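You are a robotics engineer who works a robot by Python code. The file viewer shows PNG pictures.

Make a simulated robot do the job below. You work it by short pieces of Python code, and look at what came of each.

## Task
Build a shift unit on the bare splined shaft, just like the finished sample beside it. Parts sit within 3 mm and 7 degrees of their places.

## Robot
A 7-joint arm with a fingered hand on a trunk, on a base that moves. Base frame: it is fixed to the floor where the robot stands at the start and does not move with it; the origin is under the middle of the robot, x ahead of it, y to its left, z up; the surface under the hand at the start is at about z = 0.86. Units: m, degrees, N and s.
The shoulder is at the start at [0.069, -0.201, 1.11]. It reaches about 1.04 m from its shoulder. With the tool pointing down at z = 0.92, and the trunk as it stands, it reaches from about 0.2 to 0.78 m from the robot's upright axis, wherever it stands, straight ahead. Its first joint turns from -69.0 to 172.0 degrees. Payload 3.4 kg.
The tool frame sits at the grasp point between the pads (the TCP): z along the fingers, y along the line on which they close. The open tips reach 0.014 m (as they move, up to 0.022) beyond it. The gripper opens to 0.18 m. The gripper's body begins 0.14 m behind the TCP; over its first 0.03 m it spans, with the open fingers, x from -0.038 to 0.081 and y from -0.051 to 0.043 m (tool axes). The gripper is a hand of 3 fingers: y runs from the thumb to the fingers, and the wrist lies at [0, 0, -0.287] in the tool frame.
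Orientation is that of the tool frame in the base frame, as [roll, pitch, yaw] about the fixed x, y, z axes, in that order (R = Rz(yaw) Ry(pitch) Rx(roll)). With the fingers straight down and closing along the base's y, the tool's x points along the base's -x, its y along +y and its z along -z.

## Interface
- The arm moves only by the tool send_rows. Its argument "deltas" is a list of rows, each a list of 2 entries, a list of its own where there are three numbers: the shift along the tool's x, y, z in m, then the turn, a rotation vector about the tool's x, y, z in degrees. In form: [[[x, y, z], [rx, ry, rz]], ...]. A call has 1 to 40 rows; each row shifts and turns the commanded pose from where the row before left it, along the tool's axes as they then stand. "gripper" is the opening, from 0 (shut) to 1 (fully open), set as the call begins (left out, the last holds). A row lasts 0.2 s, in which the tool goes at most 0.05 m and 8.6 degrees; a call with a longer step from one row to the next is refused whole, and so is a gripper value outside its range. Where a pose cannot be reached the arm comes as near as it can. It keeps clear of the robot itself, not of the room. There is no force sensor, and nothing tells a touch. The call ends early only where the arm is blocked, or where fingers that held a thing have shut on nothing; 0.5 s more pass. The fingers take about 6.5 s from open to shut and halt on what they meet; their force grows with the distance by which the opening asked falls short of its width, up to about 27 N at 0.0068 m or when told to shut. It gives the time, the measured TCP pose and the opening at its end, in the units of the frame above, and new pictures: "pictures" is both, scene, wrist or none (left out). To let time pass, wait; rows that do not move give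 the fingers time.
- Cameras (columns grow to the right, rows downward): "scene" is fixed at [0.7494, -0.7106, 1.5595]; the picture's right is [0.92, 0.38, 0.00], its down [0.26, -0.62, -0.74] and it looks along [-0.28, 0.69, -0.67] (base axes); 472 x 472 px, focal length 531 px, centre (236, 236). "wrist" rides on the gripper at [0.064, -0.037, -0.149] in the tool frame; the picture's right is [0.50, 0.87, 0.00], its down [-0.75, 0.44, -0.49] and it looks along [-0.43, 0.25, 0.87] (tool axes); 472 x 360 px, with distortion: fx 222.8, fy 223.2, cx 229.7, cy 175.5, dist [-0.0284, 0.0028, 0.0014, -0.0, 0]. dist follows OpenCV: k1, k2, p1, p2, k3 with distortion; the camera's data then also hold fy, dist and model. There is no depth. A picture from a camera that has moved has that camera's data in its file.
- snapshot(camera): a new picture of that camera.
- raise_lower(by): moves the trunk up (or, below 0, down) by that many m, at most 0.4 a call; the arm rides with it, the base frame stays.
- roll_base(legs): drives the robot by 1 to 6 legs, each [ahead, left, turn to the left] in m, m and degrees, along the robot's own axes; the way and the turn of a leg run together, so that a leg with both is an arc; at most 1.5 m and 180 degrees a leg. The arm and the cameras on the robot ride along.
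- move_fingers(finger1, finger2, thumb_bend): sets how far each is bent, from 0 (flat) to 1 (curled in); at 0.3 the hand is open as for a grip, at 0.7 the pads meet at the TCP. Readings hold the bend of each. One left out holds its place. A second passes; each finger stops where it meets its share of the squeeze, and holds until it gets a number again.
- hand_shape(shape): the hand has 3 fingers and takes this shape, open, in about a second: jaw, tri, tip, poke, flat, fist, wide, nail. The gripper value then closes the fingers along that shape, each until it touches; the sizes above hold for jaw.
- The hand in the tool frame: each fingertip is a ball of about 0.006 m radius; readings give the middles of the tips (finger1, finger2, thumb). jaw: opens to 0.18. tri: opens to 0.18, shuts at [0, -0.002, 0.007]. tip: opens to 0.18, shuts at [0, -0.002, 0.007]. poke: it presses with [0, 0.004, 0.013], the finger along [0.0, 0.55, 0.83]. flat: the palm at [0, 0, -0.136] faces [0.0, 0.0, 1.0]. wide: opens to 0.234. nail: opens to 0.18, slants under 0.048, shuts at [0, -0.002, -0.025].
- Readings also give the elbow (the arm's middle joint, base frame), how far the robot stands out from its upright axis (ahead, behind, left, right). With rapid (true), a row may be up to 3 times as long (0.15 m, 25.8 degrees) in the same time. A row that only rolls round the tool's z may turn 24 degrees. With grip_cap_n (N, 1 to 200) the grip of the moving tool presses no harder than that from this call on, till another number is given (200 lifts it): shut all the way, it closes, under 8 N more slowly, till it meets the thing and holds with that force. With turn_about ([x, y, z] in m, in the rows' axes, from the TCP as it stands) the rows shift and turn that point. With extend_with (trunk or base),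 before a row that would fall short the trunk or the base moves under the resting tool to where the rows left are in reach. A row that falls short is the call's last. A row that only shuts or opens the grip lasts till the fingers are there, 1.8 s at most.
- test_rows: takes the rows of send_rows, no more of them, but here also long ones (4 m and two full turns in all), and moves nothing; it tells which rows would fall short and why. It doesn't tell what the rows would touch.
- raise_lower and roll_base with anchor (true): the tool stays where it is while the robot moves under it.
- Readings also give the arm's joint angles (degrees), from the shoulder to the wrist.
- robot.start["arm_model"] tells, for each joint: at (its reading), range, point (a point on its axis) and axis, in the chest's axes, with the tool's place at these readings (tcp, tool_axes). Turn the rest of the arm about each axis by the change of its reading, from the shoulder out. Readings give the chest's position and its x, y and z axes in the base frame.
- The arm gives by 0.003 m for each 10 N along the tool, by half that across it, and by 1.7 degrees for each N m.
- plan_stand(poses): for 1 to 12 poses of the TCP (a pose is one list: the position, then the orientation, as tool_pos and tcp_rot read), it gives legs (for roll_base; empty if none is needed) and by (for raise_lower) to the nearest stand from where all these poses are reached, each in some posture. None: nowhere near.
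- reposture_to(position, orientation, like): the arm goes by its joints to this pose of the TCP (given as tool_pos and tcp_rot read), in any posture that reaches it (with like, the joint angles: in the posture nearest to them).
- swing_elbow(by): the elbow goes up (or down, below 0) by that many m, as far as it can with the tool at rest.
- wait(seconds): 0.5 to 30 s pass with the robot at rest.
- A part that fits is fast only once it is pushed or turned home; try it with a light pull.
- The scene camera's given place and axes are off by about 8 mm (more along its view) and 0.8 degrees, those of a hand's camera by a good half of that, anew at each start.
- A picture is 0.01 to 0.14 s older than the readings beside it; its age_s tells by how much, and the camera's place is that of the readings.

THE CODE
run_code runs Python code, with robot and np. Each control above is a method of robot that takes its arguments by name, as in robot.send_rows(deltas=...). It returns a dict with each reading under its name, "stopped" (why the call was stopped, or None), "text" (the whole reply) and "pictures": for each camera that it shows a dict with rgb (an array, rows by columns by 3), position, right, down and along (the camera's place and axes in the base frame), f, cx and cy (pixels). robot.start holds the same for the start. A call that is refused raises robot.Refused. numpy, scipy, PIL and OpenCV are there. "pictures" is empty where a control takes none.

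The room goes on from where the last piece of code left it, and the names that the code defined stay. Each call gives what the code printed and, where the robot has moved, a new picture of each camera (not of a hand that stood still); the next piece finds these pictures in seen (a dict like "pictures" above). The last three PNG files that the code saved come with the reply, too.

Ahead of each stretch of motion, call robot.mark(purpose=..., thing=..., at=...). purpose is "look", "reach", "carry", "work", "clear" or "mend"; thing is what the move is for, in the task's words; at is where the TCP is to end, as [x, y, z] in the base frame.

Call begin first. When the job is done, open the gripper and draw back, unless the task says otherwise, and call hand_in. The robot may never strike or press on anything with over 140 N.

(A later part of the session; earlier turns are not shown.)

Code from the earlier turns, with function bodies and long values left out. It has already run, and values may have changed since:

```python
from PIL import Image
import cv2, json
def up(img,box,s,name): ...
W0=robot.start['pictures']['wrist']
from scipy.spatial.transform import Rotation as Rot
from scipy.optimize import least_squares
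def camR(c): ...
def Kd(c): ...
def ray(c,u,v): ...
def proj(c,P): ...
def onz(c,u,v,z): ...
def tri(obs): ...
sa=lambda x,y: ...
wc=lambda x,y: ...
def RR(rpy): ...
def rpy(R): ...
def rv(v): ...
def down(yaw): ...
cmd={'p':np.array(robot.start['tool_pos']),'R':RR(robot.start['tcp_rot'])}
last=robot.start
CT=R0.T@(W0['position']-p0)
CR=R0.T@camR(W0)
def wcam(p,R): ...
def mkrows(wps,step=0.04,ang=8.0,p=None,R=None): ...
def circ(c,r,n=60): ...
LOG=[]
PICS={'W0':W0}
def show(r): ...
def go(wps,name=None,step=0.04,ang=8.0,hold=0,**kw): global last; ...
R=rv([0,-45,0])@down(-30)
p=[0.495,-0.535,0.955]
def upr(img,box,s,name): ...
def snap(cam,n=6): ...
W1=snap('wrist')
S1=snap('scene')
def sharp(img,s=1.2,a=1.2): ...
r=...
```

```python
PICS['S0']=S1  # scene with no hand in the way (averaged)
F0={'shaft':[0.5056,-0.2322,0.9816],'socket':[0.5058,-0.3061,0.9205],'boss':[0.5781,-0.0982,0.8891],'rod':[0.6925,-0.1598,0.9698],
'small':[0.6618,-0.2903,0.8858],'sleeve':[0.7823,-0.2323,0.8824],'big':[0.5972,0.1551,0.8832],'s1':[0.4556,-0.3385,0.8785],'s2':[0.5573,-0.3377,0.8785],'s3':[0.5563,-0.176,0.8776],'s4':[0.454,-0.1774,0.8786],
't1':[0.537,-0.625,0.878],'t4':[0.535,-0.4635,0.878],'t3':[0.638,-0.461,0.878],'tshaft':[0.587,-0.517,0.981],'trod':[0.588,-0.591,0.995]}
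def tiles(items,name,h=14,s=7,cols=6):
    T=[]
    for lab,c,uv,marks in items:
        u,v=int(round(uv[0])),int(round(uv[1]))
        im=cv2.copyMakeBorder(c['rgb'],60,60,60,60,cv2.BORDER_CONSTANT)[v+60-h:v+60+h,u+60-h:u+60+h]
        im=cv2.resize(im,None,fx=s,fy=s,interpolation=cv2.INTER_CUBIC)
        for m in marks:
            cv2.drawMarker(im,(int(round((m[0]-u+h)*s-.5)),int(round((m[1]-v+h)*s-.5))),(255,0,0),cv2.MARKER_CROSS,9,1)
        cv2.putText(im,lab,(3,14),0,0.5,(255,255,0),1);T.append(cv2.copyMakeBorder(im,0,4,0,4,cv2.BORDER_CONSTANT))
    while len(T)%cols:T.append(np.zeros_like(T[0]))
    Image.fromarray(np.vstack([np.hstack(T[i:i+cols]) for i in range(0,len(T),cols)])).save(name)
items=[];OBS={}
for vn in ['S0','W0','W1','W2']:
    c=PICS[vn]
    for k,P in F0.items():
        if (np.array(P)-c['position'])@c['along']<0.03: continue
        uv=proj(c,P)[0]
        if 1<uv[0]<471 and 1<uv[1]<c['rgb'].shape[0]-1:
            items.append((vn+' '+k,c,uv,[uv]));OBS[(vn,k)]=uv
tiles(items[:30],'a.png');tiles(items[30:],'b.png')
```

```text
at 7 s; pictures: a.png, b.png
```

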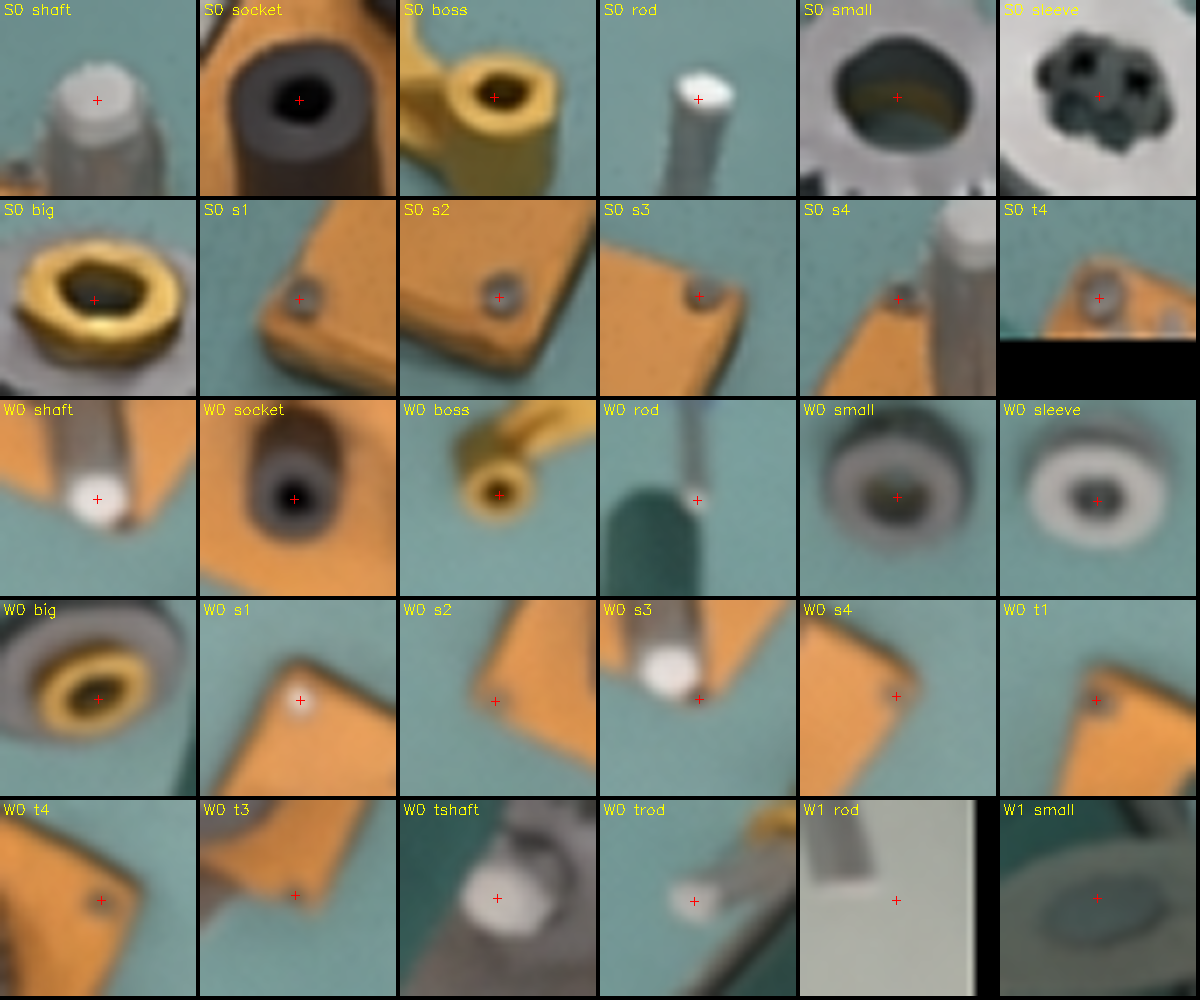

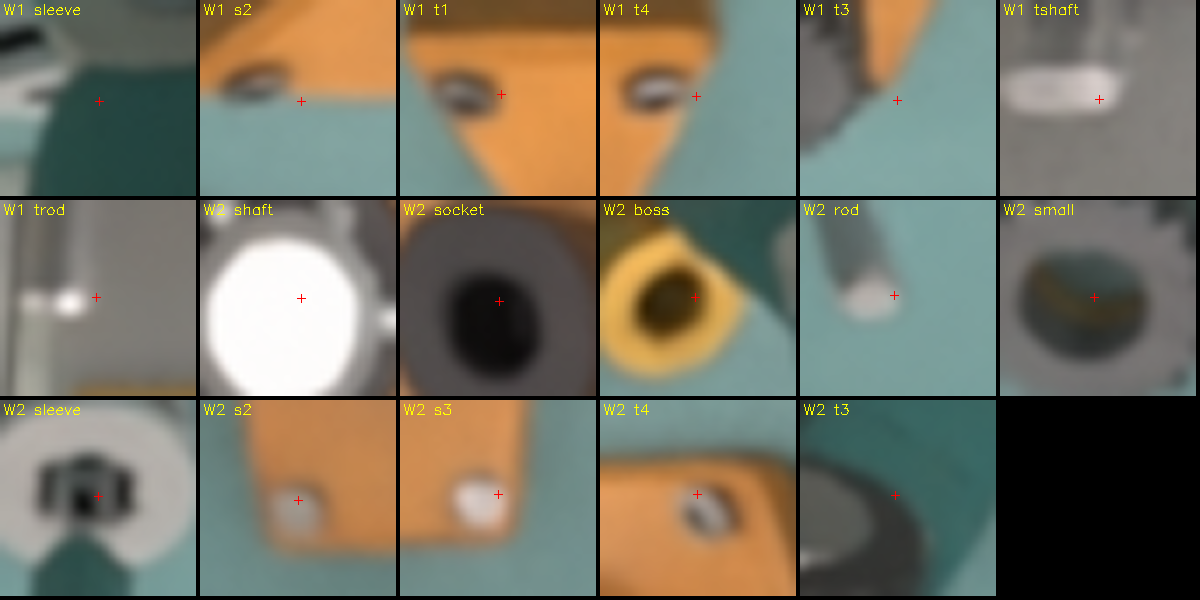

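```python
D={'S0':dict(shaft=(0,-4),socket=(3,-1),boss=(9,-5),rod=(7,-8),small=(6,-3),sleeve=(6,-5),big=(8,-12),s1=(4,-2),s2=(5,-3),s3=(4,-4),s4=(5,-2),t4=(2,-2)),
'W0':dict(shaft=(1,0),socket=(-1,-2),boss=(-2,-3),rod=(-2,-2),small=(-2,-3),sleeve=(-2,-3),big=(-3,-5),s1=(-1,-1),s2=(-2,-1),s4=(-1,-3),t1=(3,2),t4=(-1,1),tshaft=(7,3),trod=(0,0)),
'W1':dict(rod=(-51,-14),s2=(-45,-16),t1=(-36,2),t4=(-39,-4),tshaft=(-39,-8),trod=(-43,6)),
'W2':dict(shaft=(-19,23),socket=(-6,24),boss=(-25,5),rod=(-22,5),small=(-11,8),sleeve=(-12,-6),s2=(-1,11),s3=(-18,8),t4=(10,17))}
O={(v,k):OBS[(v,k)]+np.array(d)/7 for v in D for k,d in D[v].items()}
O[('W2','s1')]=np.array([100+125/4,12/4]);O[('W2','s4')]=np.array([100+729/4,5/4])
def corr(c,x):
    M=camR(c);d=dict(c);d['position']=c['position']+M@x[:3]*1e-3;M=M@rv(x[3:6])
    d['right'],d['down'],d['along']=M[:,0],M[:,1],M[:,2];return d
CAL={'W':np.zeros(6),'S':np.zeros(6)};VC={};F={k:np.array(v) for k,v in F0.items()}
def pcorr(c,x):  # tool pose noise: turn about the TCP
    M=camR(c);R=M@CR.T;p=c['position']-R@CT;Q=rv(x[3:6]);d=dict(c)
    d['position']=p+x[:3]*1e-3+Q@R@CT;M=Q@M;d['right'],d['down'],d['along']=M[:,0],M[:,1],M[:,2];return d
def C(v):
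    c=PICS[v]
    if v in VC:c=pcorr(c,VC[v])
    return corr(c,CAL[v[0]])
def BA(sp=0.4,sr=0.12,verbose=True):
    ks=sorted({k for v,k in O});vs=sorted({v for v,k in O if v[0]=='W'})
    def unpack(x):
        return x[:6],x[6:12],{v:x[12+6*i:18+6*i] for i,v in enumerate(vs)},{k:x[12+6*len(vs)+3*i:][:3]*1e-3 for i,k in enumerate(ks)}
    def res(x):
        w,s,vc,P=unpack(x);cams={v:corr(pcorr(PICS[v],vc[v]),w) for v in vs}
        sc=corr(PICS['S0'],s)
        r=[(proj(cams.get(v,sc),P[k])[0]-uv)/0.35 for (v,k),uv in O.items()]
        r+=[w/[3,3,4,.4,.4,.4],s/[6,6,10,.6,.6,.6]]+[vc[v]/([sp]*3+[sr]*3) for v in vs]
        return np.concatenate(r)
    x0=np.concatenate([CAL['W'],CAL['S']]+[VC.get(v,np.zeros(6)) for v in vs]+[F[k]*1e3 for k in ks])
    s=least_squares(res,x0,loss='soft_l1',f_scale=2);w,sc,vc,P=unpack(s.x)
    sd=np.sqrt(np.diag(np.linalg.inv(s.jac.T@s.jac)));sw,ss,_,sP=unpack(sd)
    CAL['W'],CAL['S']=w,sc;VC.update(vc);F.update(P)
    print('W',w,sw,'\nS',sc,ss)
    e=s.fun[:2*len(O)].reshape(-1,2)*.35;print('rms',np.sqrt((e**2).mean()))
    for key,ee in zip(O,e):
        if np.abs(ee).max()>0.7:print(key,ee)
    if verbose:
        for v in vs:print(v,vc[v])
        for k in ks:print(k,P[k],sP[k]*1e3)
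BA()
```

```text
W [ 2.6586 -3.4278 -6.9402 -0.058  -0.0026  0.5505] [2.1924 1.7647 1.74   0.2016 0.1776 0.2087] 
S [ 0.6586 -0.4275 -4.4331 -0.0646 -0.1445  0.6462] [3.7291 3.3761 2.3917 0.2486 0.2545 0.2186]
rms 0.16779159538300165
W0 [-0.0481 -0.1221  0.103  -0.0125 -0.045  -0.0384]
W1 [-0.0244  0.2146 -0.031   0.0381 -0.046   0.1388]
W2 [ 0.0685 -0.0845 -0.0777 -0.0716  0.0591 -0.0645]
big [0.598  0.1602 0.8808] [2.3792 4.0056 3.8491]
boss [ 0.5771 -0.0948  0.8843] [1.8021 2.4885 2.5838]
rod [ 0.6932 -0.1599  0.9686] [1.6188 2.3083 2.0882]
s1 [ 0.4503 -0.3376  0.8745] [1.7597 2.2593 1.8112]
s2 [ 0.5536 -0.3377  0.8743] [1.6188 2.1882 1.6779]
s3 [ 0.5537 -0.1741  0.8735] [1.7305 2.3429 2.3137]
s4 [ 0.4504 -0.1747  0.8744] [1.8614 2.4123 2.3261]
shaft [ 0.5019 -0.2307  0.9796] [1.657  2.2226 1.9033]
sleeve [ 0.7818 -0.2341  0.8792] [1.6229 2.3193 2.167 ]
small [ 0.6603 -0.2918  0.8834] [1.5818 2.198  1.9058]
socket [ 0.502  -0.3058  0.9174] [1.6585 2.194  1.7671]
t1 [ 0.5297 -0.6267  0.8761] [2.3987 2.2122 1.7813]
t4 [ 0.5302 -0.4647  0.8749] [1.727  2.094  1.5554]
trod [ 0.5816 -0.5953  0.9941] [1.9178 1.9956 1.6322]
tshaft [ 0.5831 -0.5199  0.9782] [1.8715 1.994  1.6122]
at 7 s; pictures: none, as the robot has not moved
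```

```python
def pose(r): return np.array(r['tool_pos']),RR(r['tcp_rot'])
def tips(r):
    p,R=pose(r);return p+np.array(r['fingertips'])@R.T
items=[]
for v in ['W2','S2']:
    for i,t in enumerate(tips(last)):
        uv=proj(C(v),t)[0];items.append((v+' f%d'%i,PICS[v],uv,[uv]));print(v,i,uv,proj(PICS[v],t)[0],0.006*PICS[v]['f']/((t-C(v)['position'])@C(v)['along']))
tiles(items,'a.png',h=24,s=8,cols=3)
up(PICS['S2']['rgb'],(170,170,360,350),6,'b.png')
```

```text
W2 0 [345.9477 102.4096] [355.6234  95.6344] 8.687049808721351
W2 1 [228.4406 250.3911] [230.1511 249.4237] 5.9326451612986855
W2 2 [108.8589 105.495 ] [107.8822  96.1961] 8.63777612252598
S2 0 [244.4485 237.6491] [243.5543 238.0692] 3.895526557307617
S2 1 [321.3256 302.5165] [320.2104 304.1527] 4.4326606305653105
S2 2 [198.9245 316.1657] [196.9167 316.5464] 4.525861736350981
at 7 s; pictures: a.png, b.png
```

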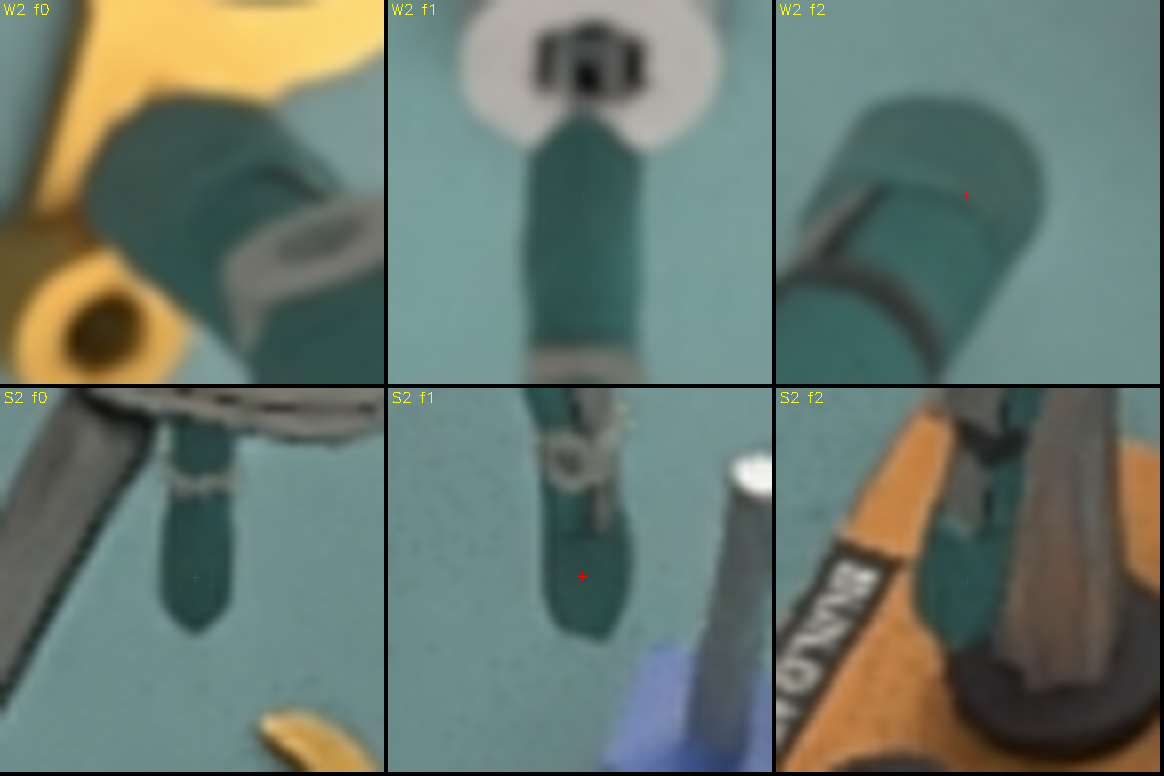

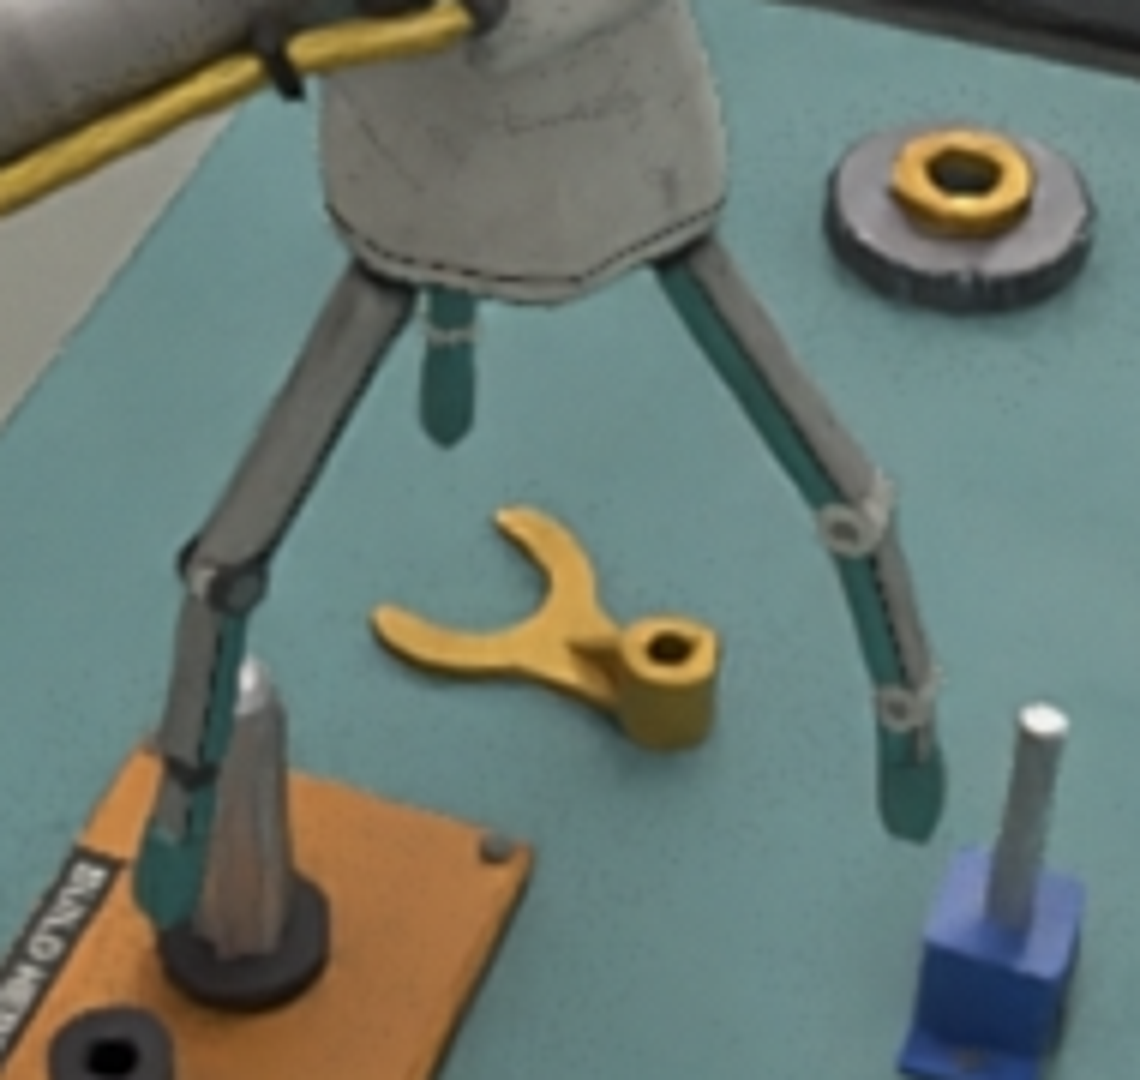

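```python
c=C('W1');uv=lambda X,Y:(290-X/8,235-Y/8)
def rad(c,ax,a,b):
    out=[]
    for q in (a,b):
        o,r=ray(c,*q);n=np.array([-r[1],r[0]]);n/=np.linalg.norm(n);out.append((ax[:2]-o[:2])@n)
    return abs(out[0]-out[1])/2,(out[0]+out[1])/2
def frontz(c,ax,R,q):
    o,r=ray(c,*q);d=np.linalg.norm(ax[:2]-o[:2])-R;return o[2]+r[2]*d/np.linalg.norm(r[:2])
for n,ax,l,rr,Y,Ys in [('small','tshaft',197,605,335,[368,490]),('sbrass','tshaft',242,568,500,[560]),('sleeve','tshaft',205,605,535,[578,622,697,738]),('bbrass','tshaft',247,565,735,[797]),('big','tshaft',105,708,770,[858,988]),('boss','trod',826,1013,420,[433,640]),('sock','trod',800,1000,800,[918]),('rod','trod',887,970,250,[95]),('shaft','tshaft',305,492,290,[240])]:
    R_,off=rad(c,F[ax],uv(l,Y),uv(rr,Y));print(n,round(R_,4),round(off,4),[round(frontz(c,F[ax],R_,uv((l+rr)/2,y)),4) for y in Ys])
# plate front edge: top and bottom
for Y in (1003,1062):
    o,r=ray(c,330-600/6,260-Y/6);print(o+r*(0.530-0.0065-o[0])/r[0])
print(robot.test_rows(deltas=mkrows([((0.597,0.158,0.95),down(15)),((0.597,0.158,0.872),down(15))])[0])['text'])
```

```text
small 0.029 0.001 [np.float64(0.9615), np.float64(0.9453)]
sbrass 0.0238 0.0011 [np.float64(0.9341)]
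sleeve 0.0294 0.001 [np.float64(0.9334), np.float64(0.9273), np.float64(0.9166), np.float64(0.9106)]
bbrass 0.0242 0.0005 [np.float64(0.8994)]
big 0.0456 0.0008 [np.float64(0.9012), np.float64(0.8824)]
boss 0.0131 0.0001 [np.float64(0.9487), np.float64(0.9186)]
sock 0.0149 0.0007 [np.float64(0.8755)]
rod 0.0057 0.0 [np.float64(0.9937)]
shaft 0.0133 0.0007 [np.float64(0.9755)]
[ 0.5235 -0.5316  0.8697]
[ 0.5235 -0.5315  0.858 ]
every row is in reach
fingertips at the last pose, as now bent (base frame): [[0.503, 0.183, 0.865], [0.663, 0.226, 0.865], [0.62, 0.065, 0.865]]
at 7 s; pictures: scene, wrist
```

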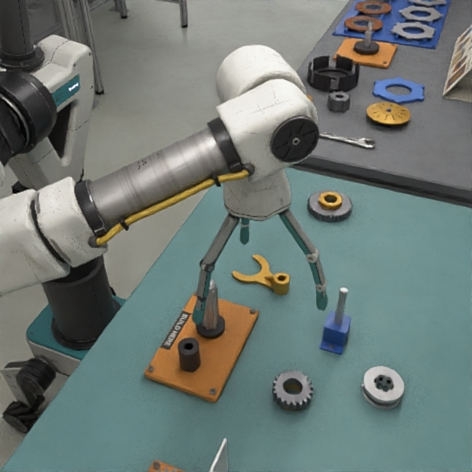

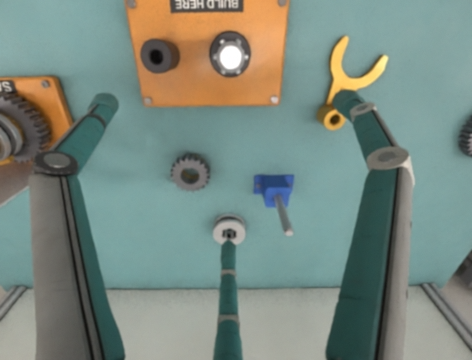

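```python
def sync(): cmd['p'],cmd['R']=pose(last)
sync()
robot.mark(purpose='reach',thing='large gear',at=[0.598,0.160,0.88])
r=go([((0.585,-0.08,1.02),down(-5)),((0.596,0.09,0.98),down(22)),((0.598,0.160,0.93),down(30))],'3',step=0.04,gripper=0.66)
PICS['W3']=snap('wrist',4)
def ovl(v,curves,box,s,name=None,c=None,sh=True):
    c=c or C(v);x0,y0,x1,y1=box
    im=cv2.resize((sharp(c['rgb'],1,.8) if sh else c['rgb'])[y0:y1,x0:x1],None,fx=s,fy=s,interpolation=cv2.INTER_CUBIC)
    for P in curves:
        q=(proj(c,P)-[x0,y0])*s-.5
        for a in q: cv2.circle(im,(int(round(a[0])),int(round(a[1]))),1,(255,0,0),-1)
    if name:Image.fromarray(im).save(name)
    return im
b=F['big']
_=ovl('W3',[circ(b,.024),circ(b,.014),circ(b-[0,0,.01],.0455)],(130,50,330,240),6,'a.png')
```

```text
{'stopped': None, 'time_s': 10.1, 'tool_pos': [0.5956, 0.1626, 0.9273], 'tcp_rot': [179.8, 0.2, -150.4], 'opening': 0.1175, 'bend': [0.44, 0.43, 0.44], 'fingertips': [[0.057, 0.033, 0.0074], [-0.0572, 0.0325, 0.0071], [0.0011, -0.0657, 0.007]], 'joint angles': [110.6, -1.1, -91.5, 58.9, -79.6, 94.1, 120.6], 'elbow': [0.4451, -0.1647, 1.186], 'chest position': [0.0533, -0.0013, 1.114]}
err mm [-2.4  2.6 -2.7] deg [ 0.2729 -0.0742 -0.3997]
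at 10 s; pictures: scene, wrist, a.png
```

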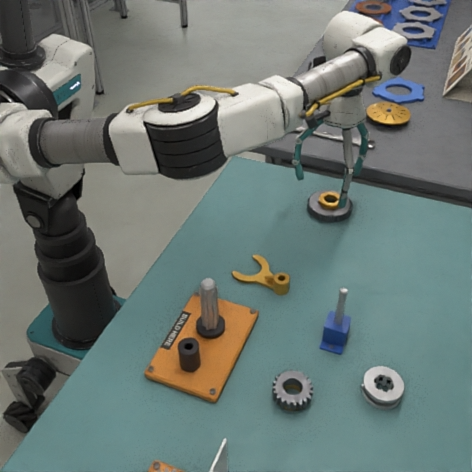

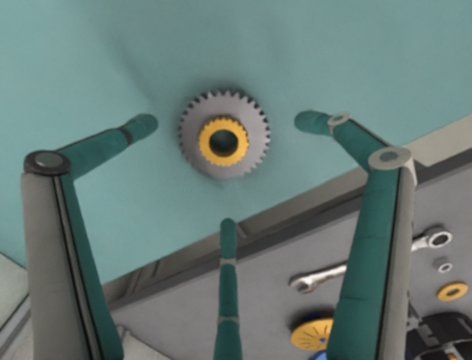

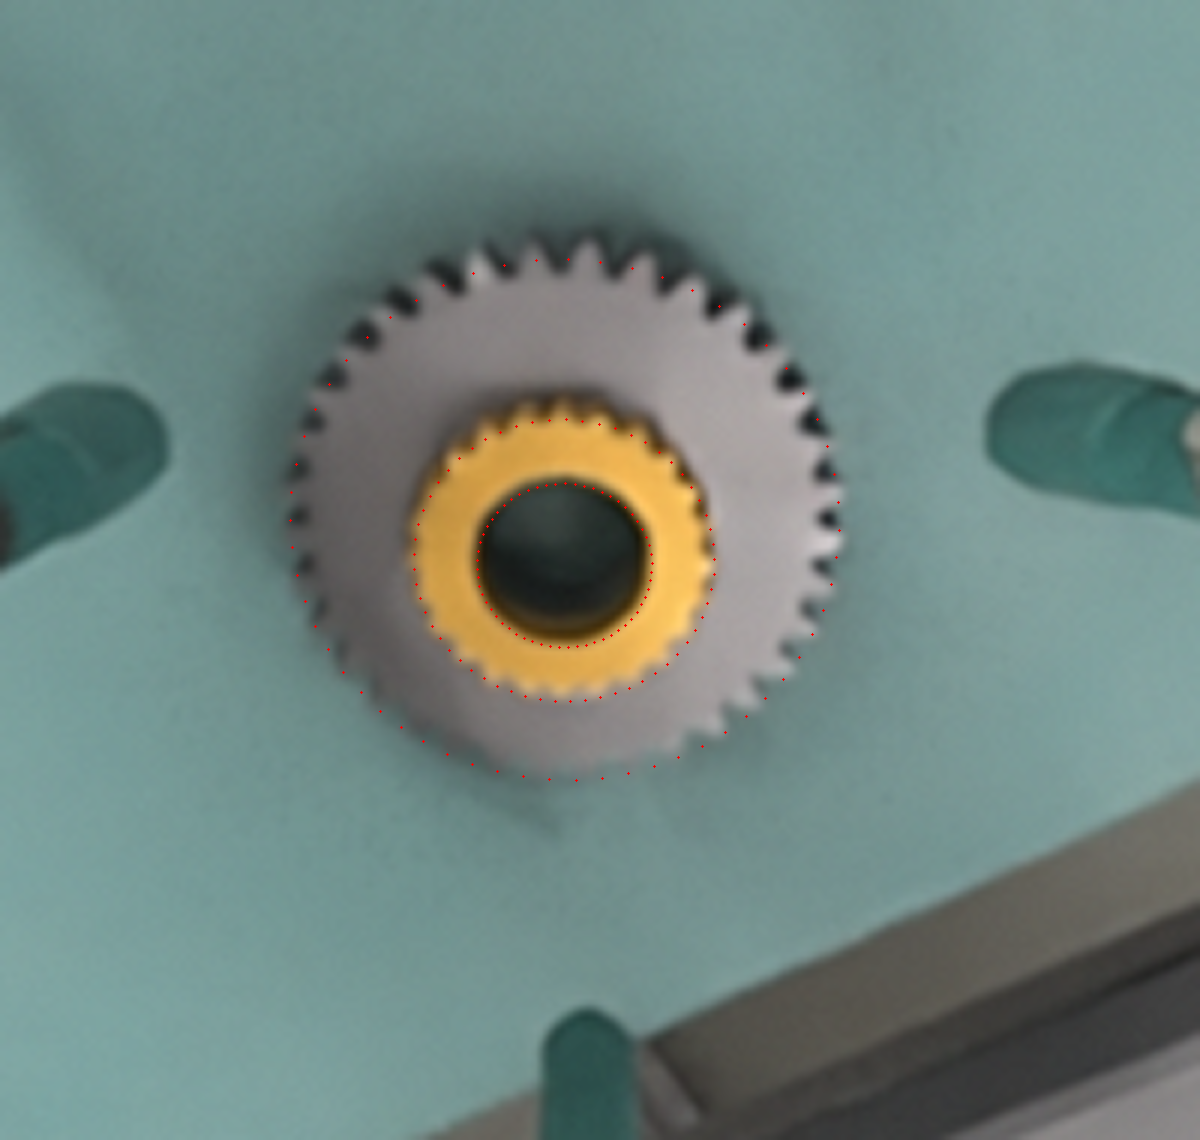

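```python
from scipy.ndimage import map_coordinates,gaussian_filter1d
def fitc(c,P,R,arc=(0,360),w=3.0,sign=0,fixR=False,ch=None,n=72,it=3,ax=None):
    """fit a level circle at height P[2] to picture edges; sign +1: brighter outside"""
    img=np.array(c.get('F',c['rgb']),float);P=np.array(P,float)
    if isinstance(arc,tuple):arc=[arc]
    t=np.concatenate([np.radians(np.arange(a,b,360/n)) for a,b in arc]);e=np.stack([np.cos(t),np.sin(t),0*t],1)
    for k in range(it):
        q=proj(c,P+R*e);tg=proj(c,P+R*e+1e-4*np.cross([0,0,1],e))-q;nr=np.stack([tg[:,1],-tg[:,0]],1);nr/=np.linalg.norm(nr,axis=1)[:,None]
        nr*=np.sign(((proj(c,P+(R+1e-4)*e)-q)*nr).sum(1))[:,None]
        s=np.arange(-w-2,w+2.01,.1);S=q[:,None]+s[None,:,None]*nr[:,None]-.5
        I=np.stack([map_coordinates(img[...,j],[S[...,1],S[...,0]],order=3,mode='nearest') for j in range(3)],-1)
        G=gaussian_filter1d(I,5,axis=1,order=1)
        g=(G@np.array(ch if ch is not None else [1,1,1.]))*sign if sign else np.linalg.norm(G,axis=2)
        g[:,np.abs(s)>w]=-1e9;j=g.argmax(1);m=q+s[j][:,None]*nr;wt=np.clip(g.max(1)/np.median(g.max(1)),0,1)
        f=lambda x:((proj(c,np.array([x[0]/1e3,x[1]/1e3,P[2]])+(R if fixR else x[2]/1e3)*e)-m)*nr).sum(1)*wt
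        so=least_squares(f,[P[0]*1e3,P[1]*1e3,R*1e3],loss='soft_l1',f_scale=.3);P[:2]=so.x[:2]/1e3
        if not fixR:R=so.x[2]/1e3
        w=max(1.5,w*.7)
    return P,R,float(np.sqrt((so.fun**2).mean()))
for v,k,R_,sg in [('W3','big',.014,1),('W0','big',.014,1),('S0','big',.014,1),('W2','shaft',.0085,-1),('W2','socket',.0065,1),('S0','socket',.0065,1),('W2','boss',.0065,1),('S0','boss',.0065,1),('W2','small',.014,1),('S0','small',.014,1),('S0','sleeve',.029,-1),('W0','sleeve',.029,-1),('W2','sleeve',.029,-1)]:
    P,R2,e=fitc(C(v),F[k],R_,sign=sg,w=2);q=proj(C(v),P)[0];print(v,k,P,round(R2,4),round(e,2),q-O.get((v,k),q));O[(v,k)]=q
BA()
print(fitc(C('W3'),F['big'],.024,sign=-1,ch=[1,0,-1]))
```

```text
W3 big [0.5978 0.1592 0.8808] 0.0141 0.11 [0. 0.]
W0 big [0.599  0.1615 0.8808] 0.0126 0.17 [0.0605 0.3354]
S0 big [0.5981 0.1596 0.8808] 0.0134 0.14 [-0.0104  0.1789]
W2 shaft [ 0.502  -0.2307  0.9796] 0.0082 0.13 [0.0081 0.354 ]
W2 socket [ 0.5023 -0.3059  0.9174] 0.0068 0.19 [0.0074 0.2664]
S0 socket [ 0.5023 -0.3057  0.9174] 0.0062 0.11 [0.1405 0.033 ]
W2 boss [ 0.5771 -0.0947  0.8843] 0.0065 0.1 [0.1069 0.1986]
S0 boss [ 0.5769 -0.0945  0.8843] 0.0066 0.09 [-0.16   -0.0712]
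W2 small [ 0.6607 -0.2919  0.8834] 0.0137 0.15 [-0.0589  0.0249]
S0 small [ 0.6605 -0.2919  0.8834] 0.0139 0.2 [0.0876 0.1205]
S0 sleeve [ 0.7815 -0.2341  0.8792] 0.0289 0.15 [-0.2588  0.0181]
W0 sleeve [ 0.7821 -0.2337  0.8792] 0.0293 0.1 [0.2002 0.0096]
W2 sleeve [ 0.7805 -0.2341  0.8792] 0.0291 0.64 [ 0.009  -0.3985]
W [ 1.9814 -3.3785 -6.692  -0.042  -0.0084  0.5246] [1.296  1.4083 1.4679 0.1719 0.1366 0.1892] 
S [ 0.8016  1.4933 -5.1473  0.031  -0.1641  0.6499] [3.3334 3.2404 2.3648 0.2394 0.2031 0.2123]
rms 0.16795265748140745
W0 [-0.046  -0.1146  0.0961 -0.0269 -0.0258 -0.0563]
W1 [-0.0171  0.2114 -0.0277  0.0375 -0.0476  0.1484]
W2 [ 0.0444 -0.0906 -0.0734 -0.0706  0.0387 -0.0491]
W3 [ 0.0114  0.0072  0.0049  0.0005 -0.0008  0.0001]
big [0.5982 0.1585 0.8817] [1.5432 1.8898 3.4113]
boss [ 0.577  -0.0958  0.8849] [1.2646 1.5046 2.3321]
rod [ 0.6934 -0.1605  0.9683] [1.271  1.5794 1.7551]
s1 [ 0.4506 -0.3383  0.8745] [1.3226 1.1686 1.6667]
s2 [ 0.5538 -0.3385  0.8742] [1.2583 1.2913 1.412 ]
s3 [ 0.5537 -0.1749  0.8735] [1.2285 1.3508 2.0931]
s4 [ 0.4506 -0.1756  0.8747] [1.2298 1.2674 2.1675]
shaft [ 0.5022 -0.2314  0.9795] [1.138  1.2202 1.7748]
sleeve [ 0.7816 -0.2346  0.8785] [1.3779 1.6971 1.7945]
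small [ 0.6606 -0.2926  0.8831] [1.2706 1.4599 1.616 ]
socket [ 0.5024 -0.3066  0.9172] [1.2162 1.2037 1.6213]
t1 [ 0.53   -0.6275  0.876 ] [2.2158 1.5293 1.5066]
t4 [ 0.5304 -0.4655  0.8748] [1.443  1.2594 1.2831]
trod [ 0.5819 -0.596   0.994 ] [1.6865 1.4391 1.2897]
tshaft [ 0.5833 -0.5206  0.9781] [1.6367 1.3822 1.2667]
(array([0.598 , 0.1581, 0.8817]), np.float64(0.023496020375197588), 0.2744123734720221)
at 10 s; pictures: none, as the robot has not moved
```

```python
sync()
robot.mark(purpose='reach',thing='large gear',at=[0.598,0.1585,0.874])
r=go([((0.598,0.1585,0.894),down(30),0.02),((0.598,0.1585,0.874),down(30),0.01)],'4',gripper=0.58)
P,R2,e=fitc(C('W4'),F['big'],.014,sign=1);print(P,R2,e)
_=ovl('W4',[circ(P,R2)],(110,50,350,270),5,'a.png')
up(PICS['S4']['rgb'],(280,150,380,240),8,'b.png')
```

```text
{'stopped': None, 'time_s': 11.5, 'tool_pos': [0.5983, 0.156, 0.8767], 'tcp_rot': [-180.0, -0.5, -149.9], 'opening': 0.1023, 'bend': [0.47, 0.47, 0.48], 'fingertips': [[0.05, 0.0293, 0.0065], [-0.0508, 0.0294, 0.0069], [0.0003, -0.0583, 0.0072]], 'joint angles': [106.7, -0.3, -93.7, 60.5, -81.8, 90.8, 120.5], 'elbow': [0.4523, -0.1666, 1.1587], 'chest position': [0.0532, -0.0014, 1.114]}
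err mm [ 0.3 -2.5  2.7] deg [-0.2504  0.4328  0.1   ]
[0.5979 0.1593 0.8817] 0.0139563165165805 0.11504189228334177
at 11 s; pictures: scene, wrist, a.png, b.png
```

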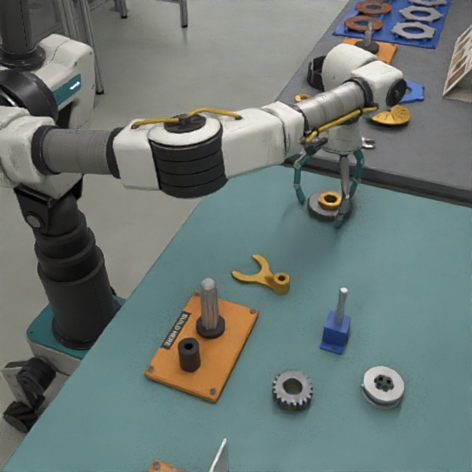

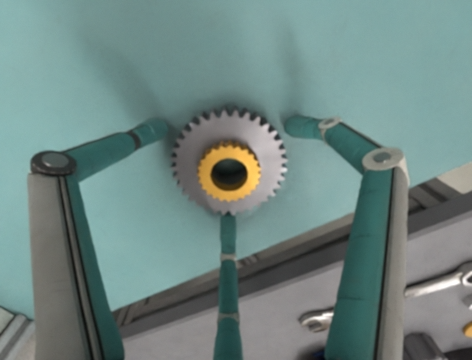

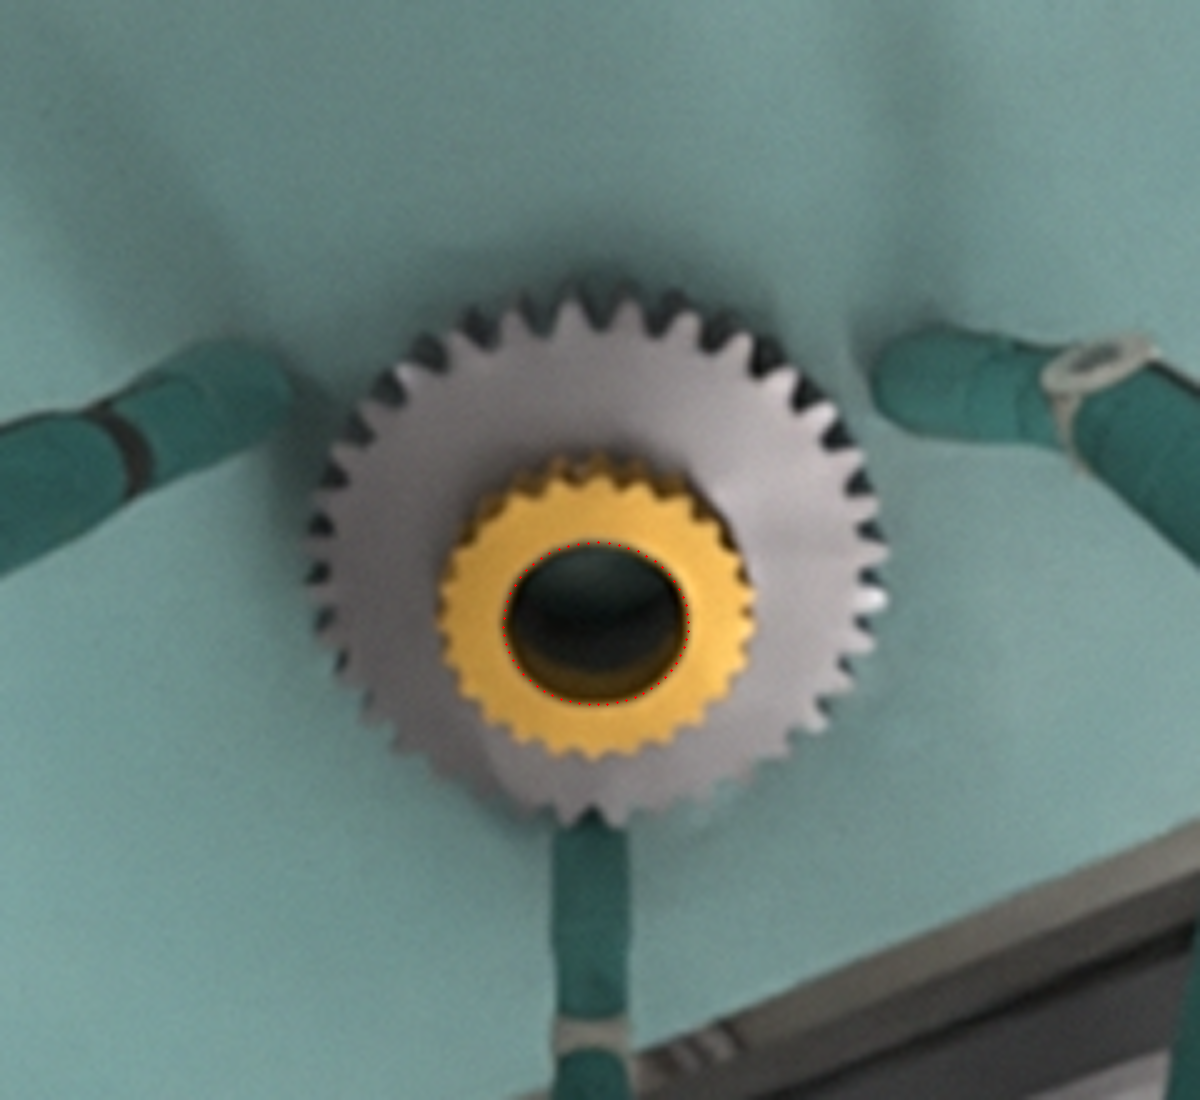

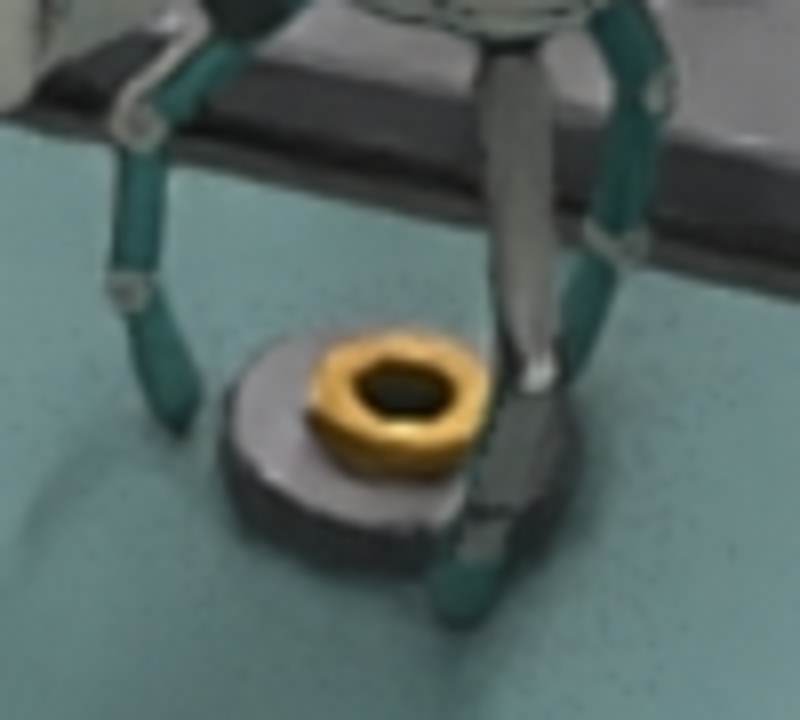

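```python
O[('W4','big')]=proj(C('W4'),P)[0]
sync()
r=go([((0.598,0.1588,0.8735),down(30),0.01)],'5')
print(fitc(C('W5'),F['big'],.014,sign=1))
r=go([],'6',hold=1,gripper=0.0)
P,R2,e=fitc(C('W6'),F['big'],.014,sign=1);print(P,R2,e)
_=ovl('W6',[circ(P,R2)],(110,50,350,270),5,'a.png')
up(PICS['S6']['rgb'],(280,150,380,240),8,'b.png')
```

```text
{'stopped': None, 'time_s': 12.2, 'tool_pos': [0.5981, 0.1597, 0.8734], 'tcp_rot': [179.8, 0.3, -149.9], 'opening': 0.1022, 'bend': [0.47, 0.47, 0.48], 'fingertips': [[0.0517, 0.0276, 0.0079], [-0.05, 0.0291, 0.0073], [0.0003, -0.0583, 0.0072]], 'joint angles': [106.5, -0.3, -93.7, 60.9, -82.1, 90.0, 120.9], 'elbow': [0.4489, -0.168, 1.1578], 'chest position': [0.0528, -0.0018, 1.1141]}
err mm [ 0.1  0.9 -0.1] deg [ 0.3233 -0.1595  0.1005]
(array([0.5983, 0.1596, 0.8817]), np.float64(0.014072733966403237), 0.12478636884645351)
{'stopped': None, 'time_s': 14.0, 'tool_pos': [0.598, 0.1599, 0.8732], 'tcp_rot': [179.7, 0.2, -149.9], 'opening': 0.083, 'bend': [0.51, 0.52, 0.51], 'fingertips': [[0.0433, 0.0253, 0.0067], [-0.0399, 0.0248, 0.0074], [0.0, -0.0471, 0.0063]], 'joint angles': [106.4, -0.3, -93.6, 60.8, -82.0, 90.0, 120.8], 'elbow': [0.4488, -0.1679, 1.1571], 'chest position': [0.0528, -0.0018, 1.114]}
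err mm [ 0.   1.1 -0.3] deg [ 0.3598 -0.0229  0.1005]
[0.5974 0.157  0.8817] 0.01398119850786855 0.11165659991169644
at 14 s; pictures: scene, wrist, a.png, b.png
```

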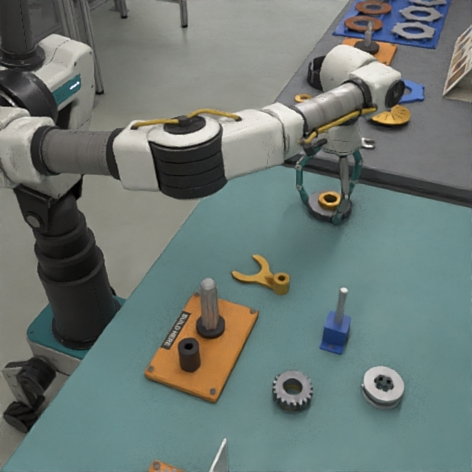

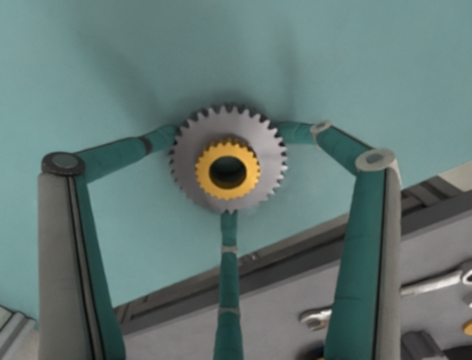

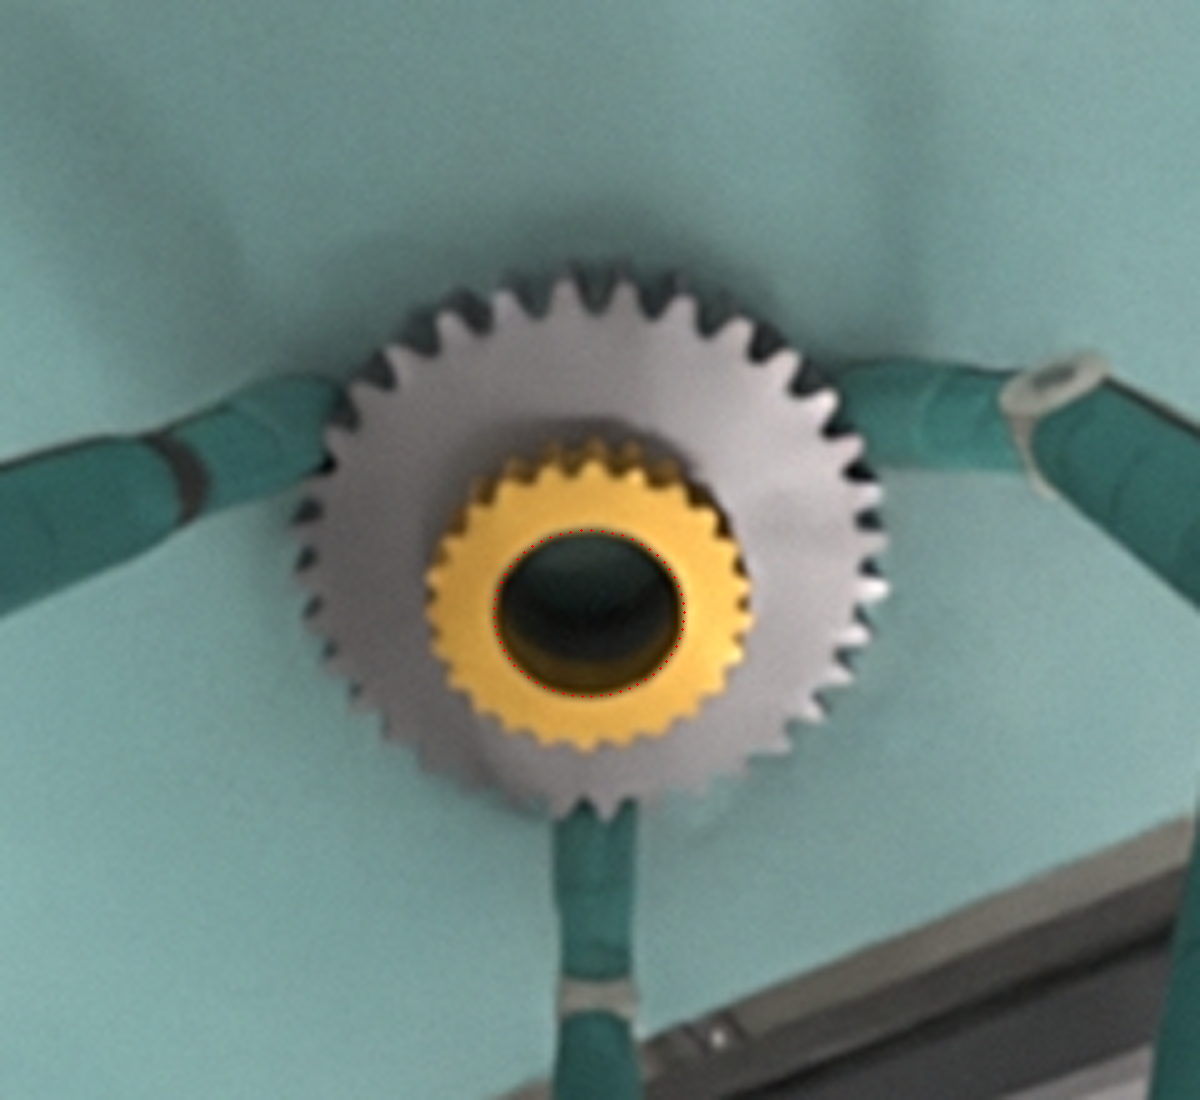

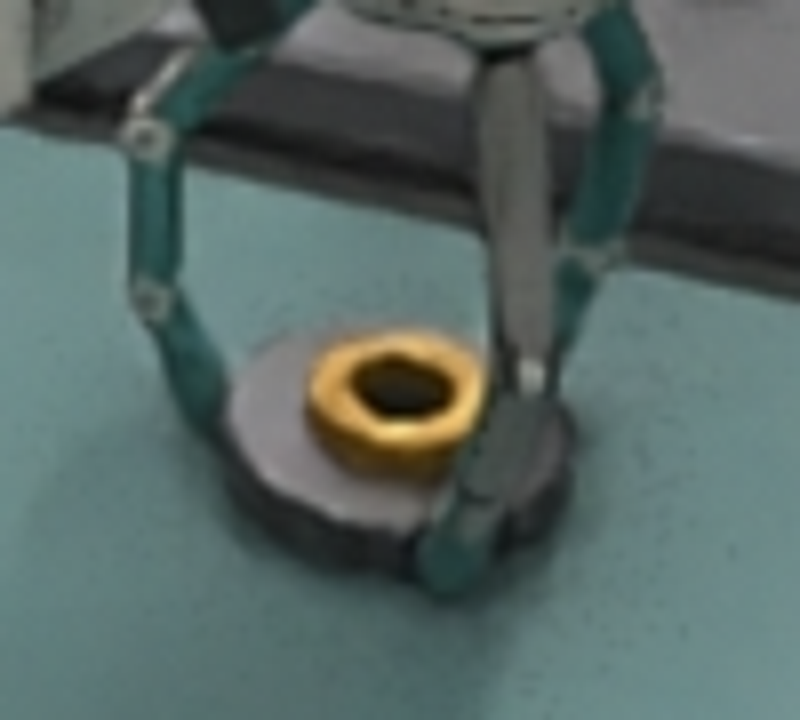

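```python
O[('W5','big')]=proj(C('W5'),fitc(C('W5'),F['big'],.014,sign=1)[0])[0]
robot.mark(purpose='carry',thing='large gear',at=[0.503,-0.229,0.901])
r=go([((0.598,0.1588,0.895),down(30),0.011),((0.59,0.11,0.96),down(30),0.03),((0.565,-0.04,1.012),down(30),0.04),((0.535,-0.165,1.014),down(30),0.025)],'7')
PICS['W7']=snap('wrist',4)
p,R=pose(last);g=p+[-.0006,-.003,.0085]
Pw,R2,e=fitc(C('W7'),g,.014,sign=1);print('gear W',Pw-p,R2,e)
Ps,R2,e=fitc(C('S7'),g,.014,sign=1);print('gear S',Ps-p,R2,e)
Q,R3,e=fitc(C('W7'),F['shaft'],.0082,sign=-1,w=4);print('shaft',Q,R3,e)
_=ovl('W7',[circ(Pw,.014),circ(Q,R3),circ(F['socket'],.0065)],(110,0,350,240),5,'a.png')
_=ovl('S7',[circ(Ps,.014)],(170,170,300,330),7,'b.png')
```

```text
{'stopped': 'stopped in row 10: the held thing left the tool; the commanded pose is now the measured one', 'time_s': 16.3, 'tool_pos': [0.5729, -0.0087, 0.9982], 'tcp_rot': [179.9, 0.5, -150.0], 'opening': 0.022, 'bend': [0.67, 0.67, 0.64], 'fingertips': [[0.0121, 0.0073, 0.0077], [-0.012, 0.0072, 0.0074], [0.0006, -0.0209, 0.0073]], 'joint angles': [116.5, 23.3, -88.9, 81.2, -76.0, 99.6, 119.2], 'elbow': [0.4174, -0.3244, 1.2189], 'chest position': [0.0538, -0.004, 1.1134]}
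err mm [ 37.9 156.3 -15.8] deg [ 0.3366 -0.383   0.0004]
time_s: 16.3
tool_pos: [0.5729, -0.0087, 0.9982]
tcp_rot: [179.9, 0.5, -150.0]
opening: 0.022
shape: jaw
bend: [0.67, 0.67, 0.64]
fingertips: [[0.0121, 0.0073, 0.0077], [-0.012, 0.0072, 0.0074], [0.0006, -0.0209, 0.0073]]
joint angles: [116.5, 23.3, -88.9, 81.2, -76.0, 99.6, 119.2]
elbow: [0.4174, -0.3244, 1.2189]
joints allow a turn about the tool's z of: [50.0, -290.0]
trunk travel left (down, up): [-0.22, 0.323]
robot x, y, heading: [0.0011, -0.0015, 0.0]
stands out: [0.679, 0.255, 0.238, 0.4]
chest position: [0.0538, -0.004, 1.1134]
chest axes: [[0.986, 0.0008, -0.167], [-0.0002, 1.0, 0.0035], [0.167, -0.0034, 0.9859]]
stopped in row 10: the held thing left the tool; the commanded pose is now the measured one
gear W [-0.001  -0.0027  0.0085] 0.011108871636131766 0.8625937887482769
gear S [-0.0016 -0.0037  0.0085] 0.014905121371726225 0.6260976404240356
shaft [ 0.5023 -0.2314  0.9795] 0.00851407545473693 0.9894549359665062
at 17 s; pictures: scene, wrist, a.png, b.png
```

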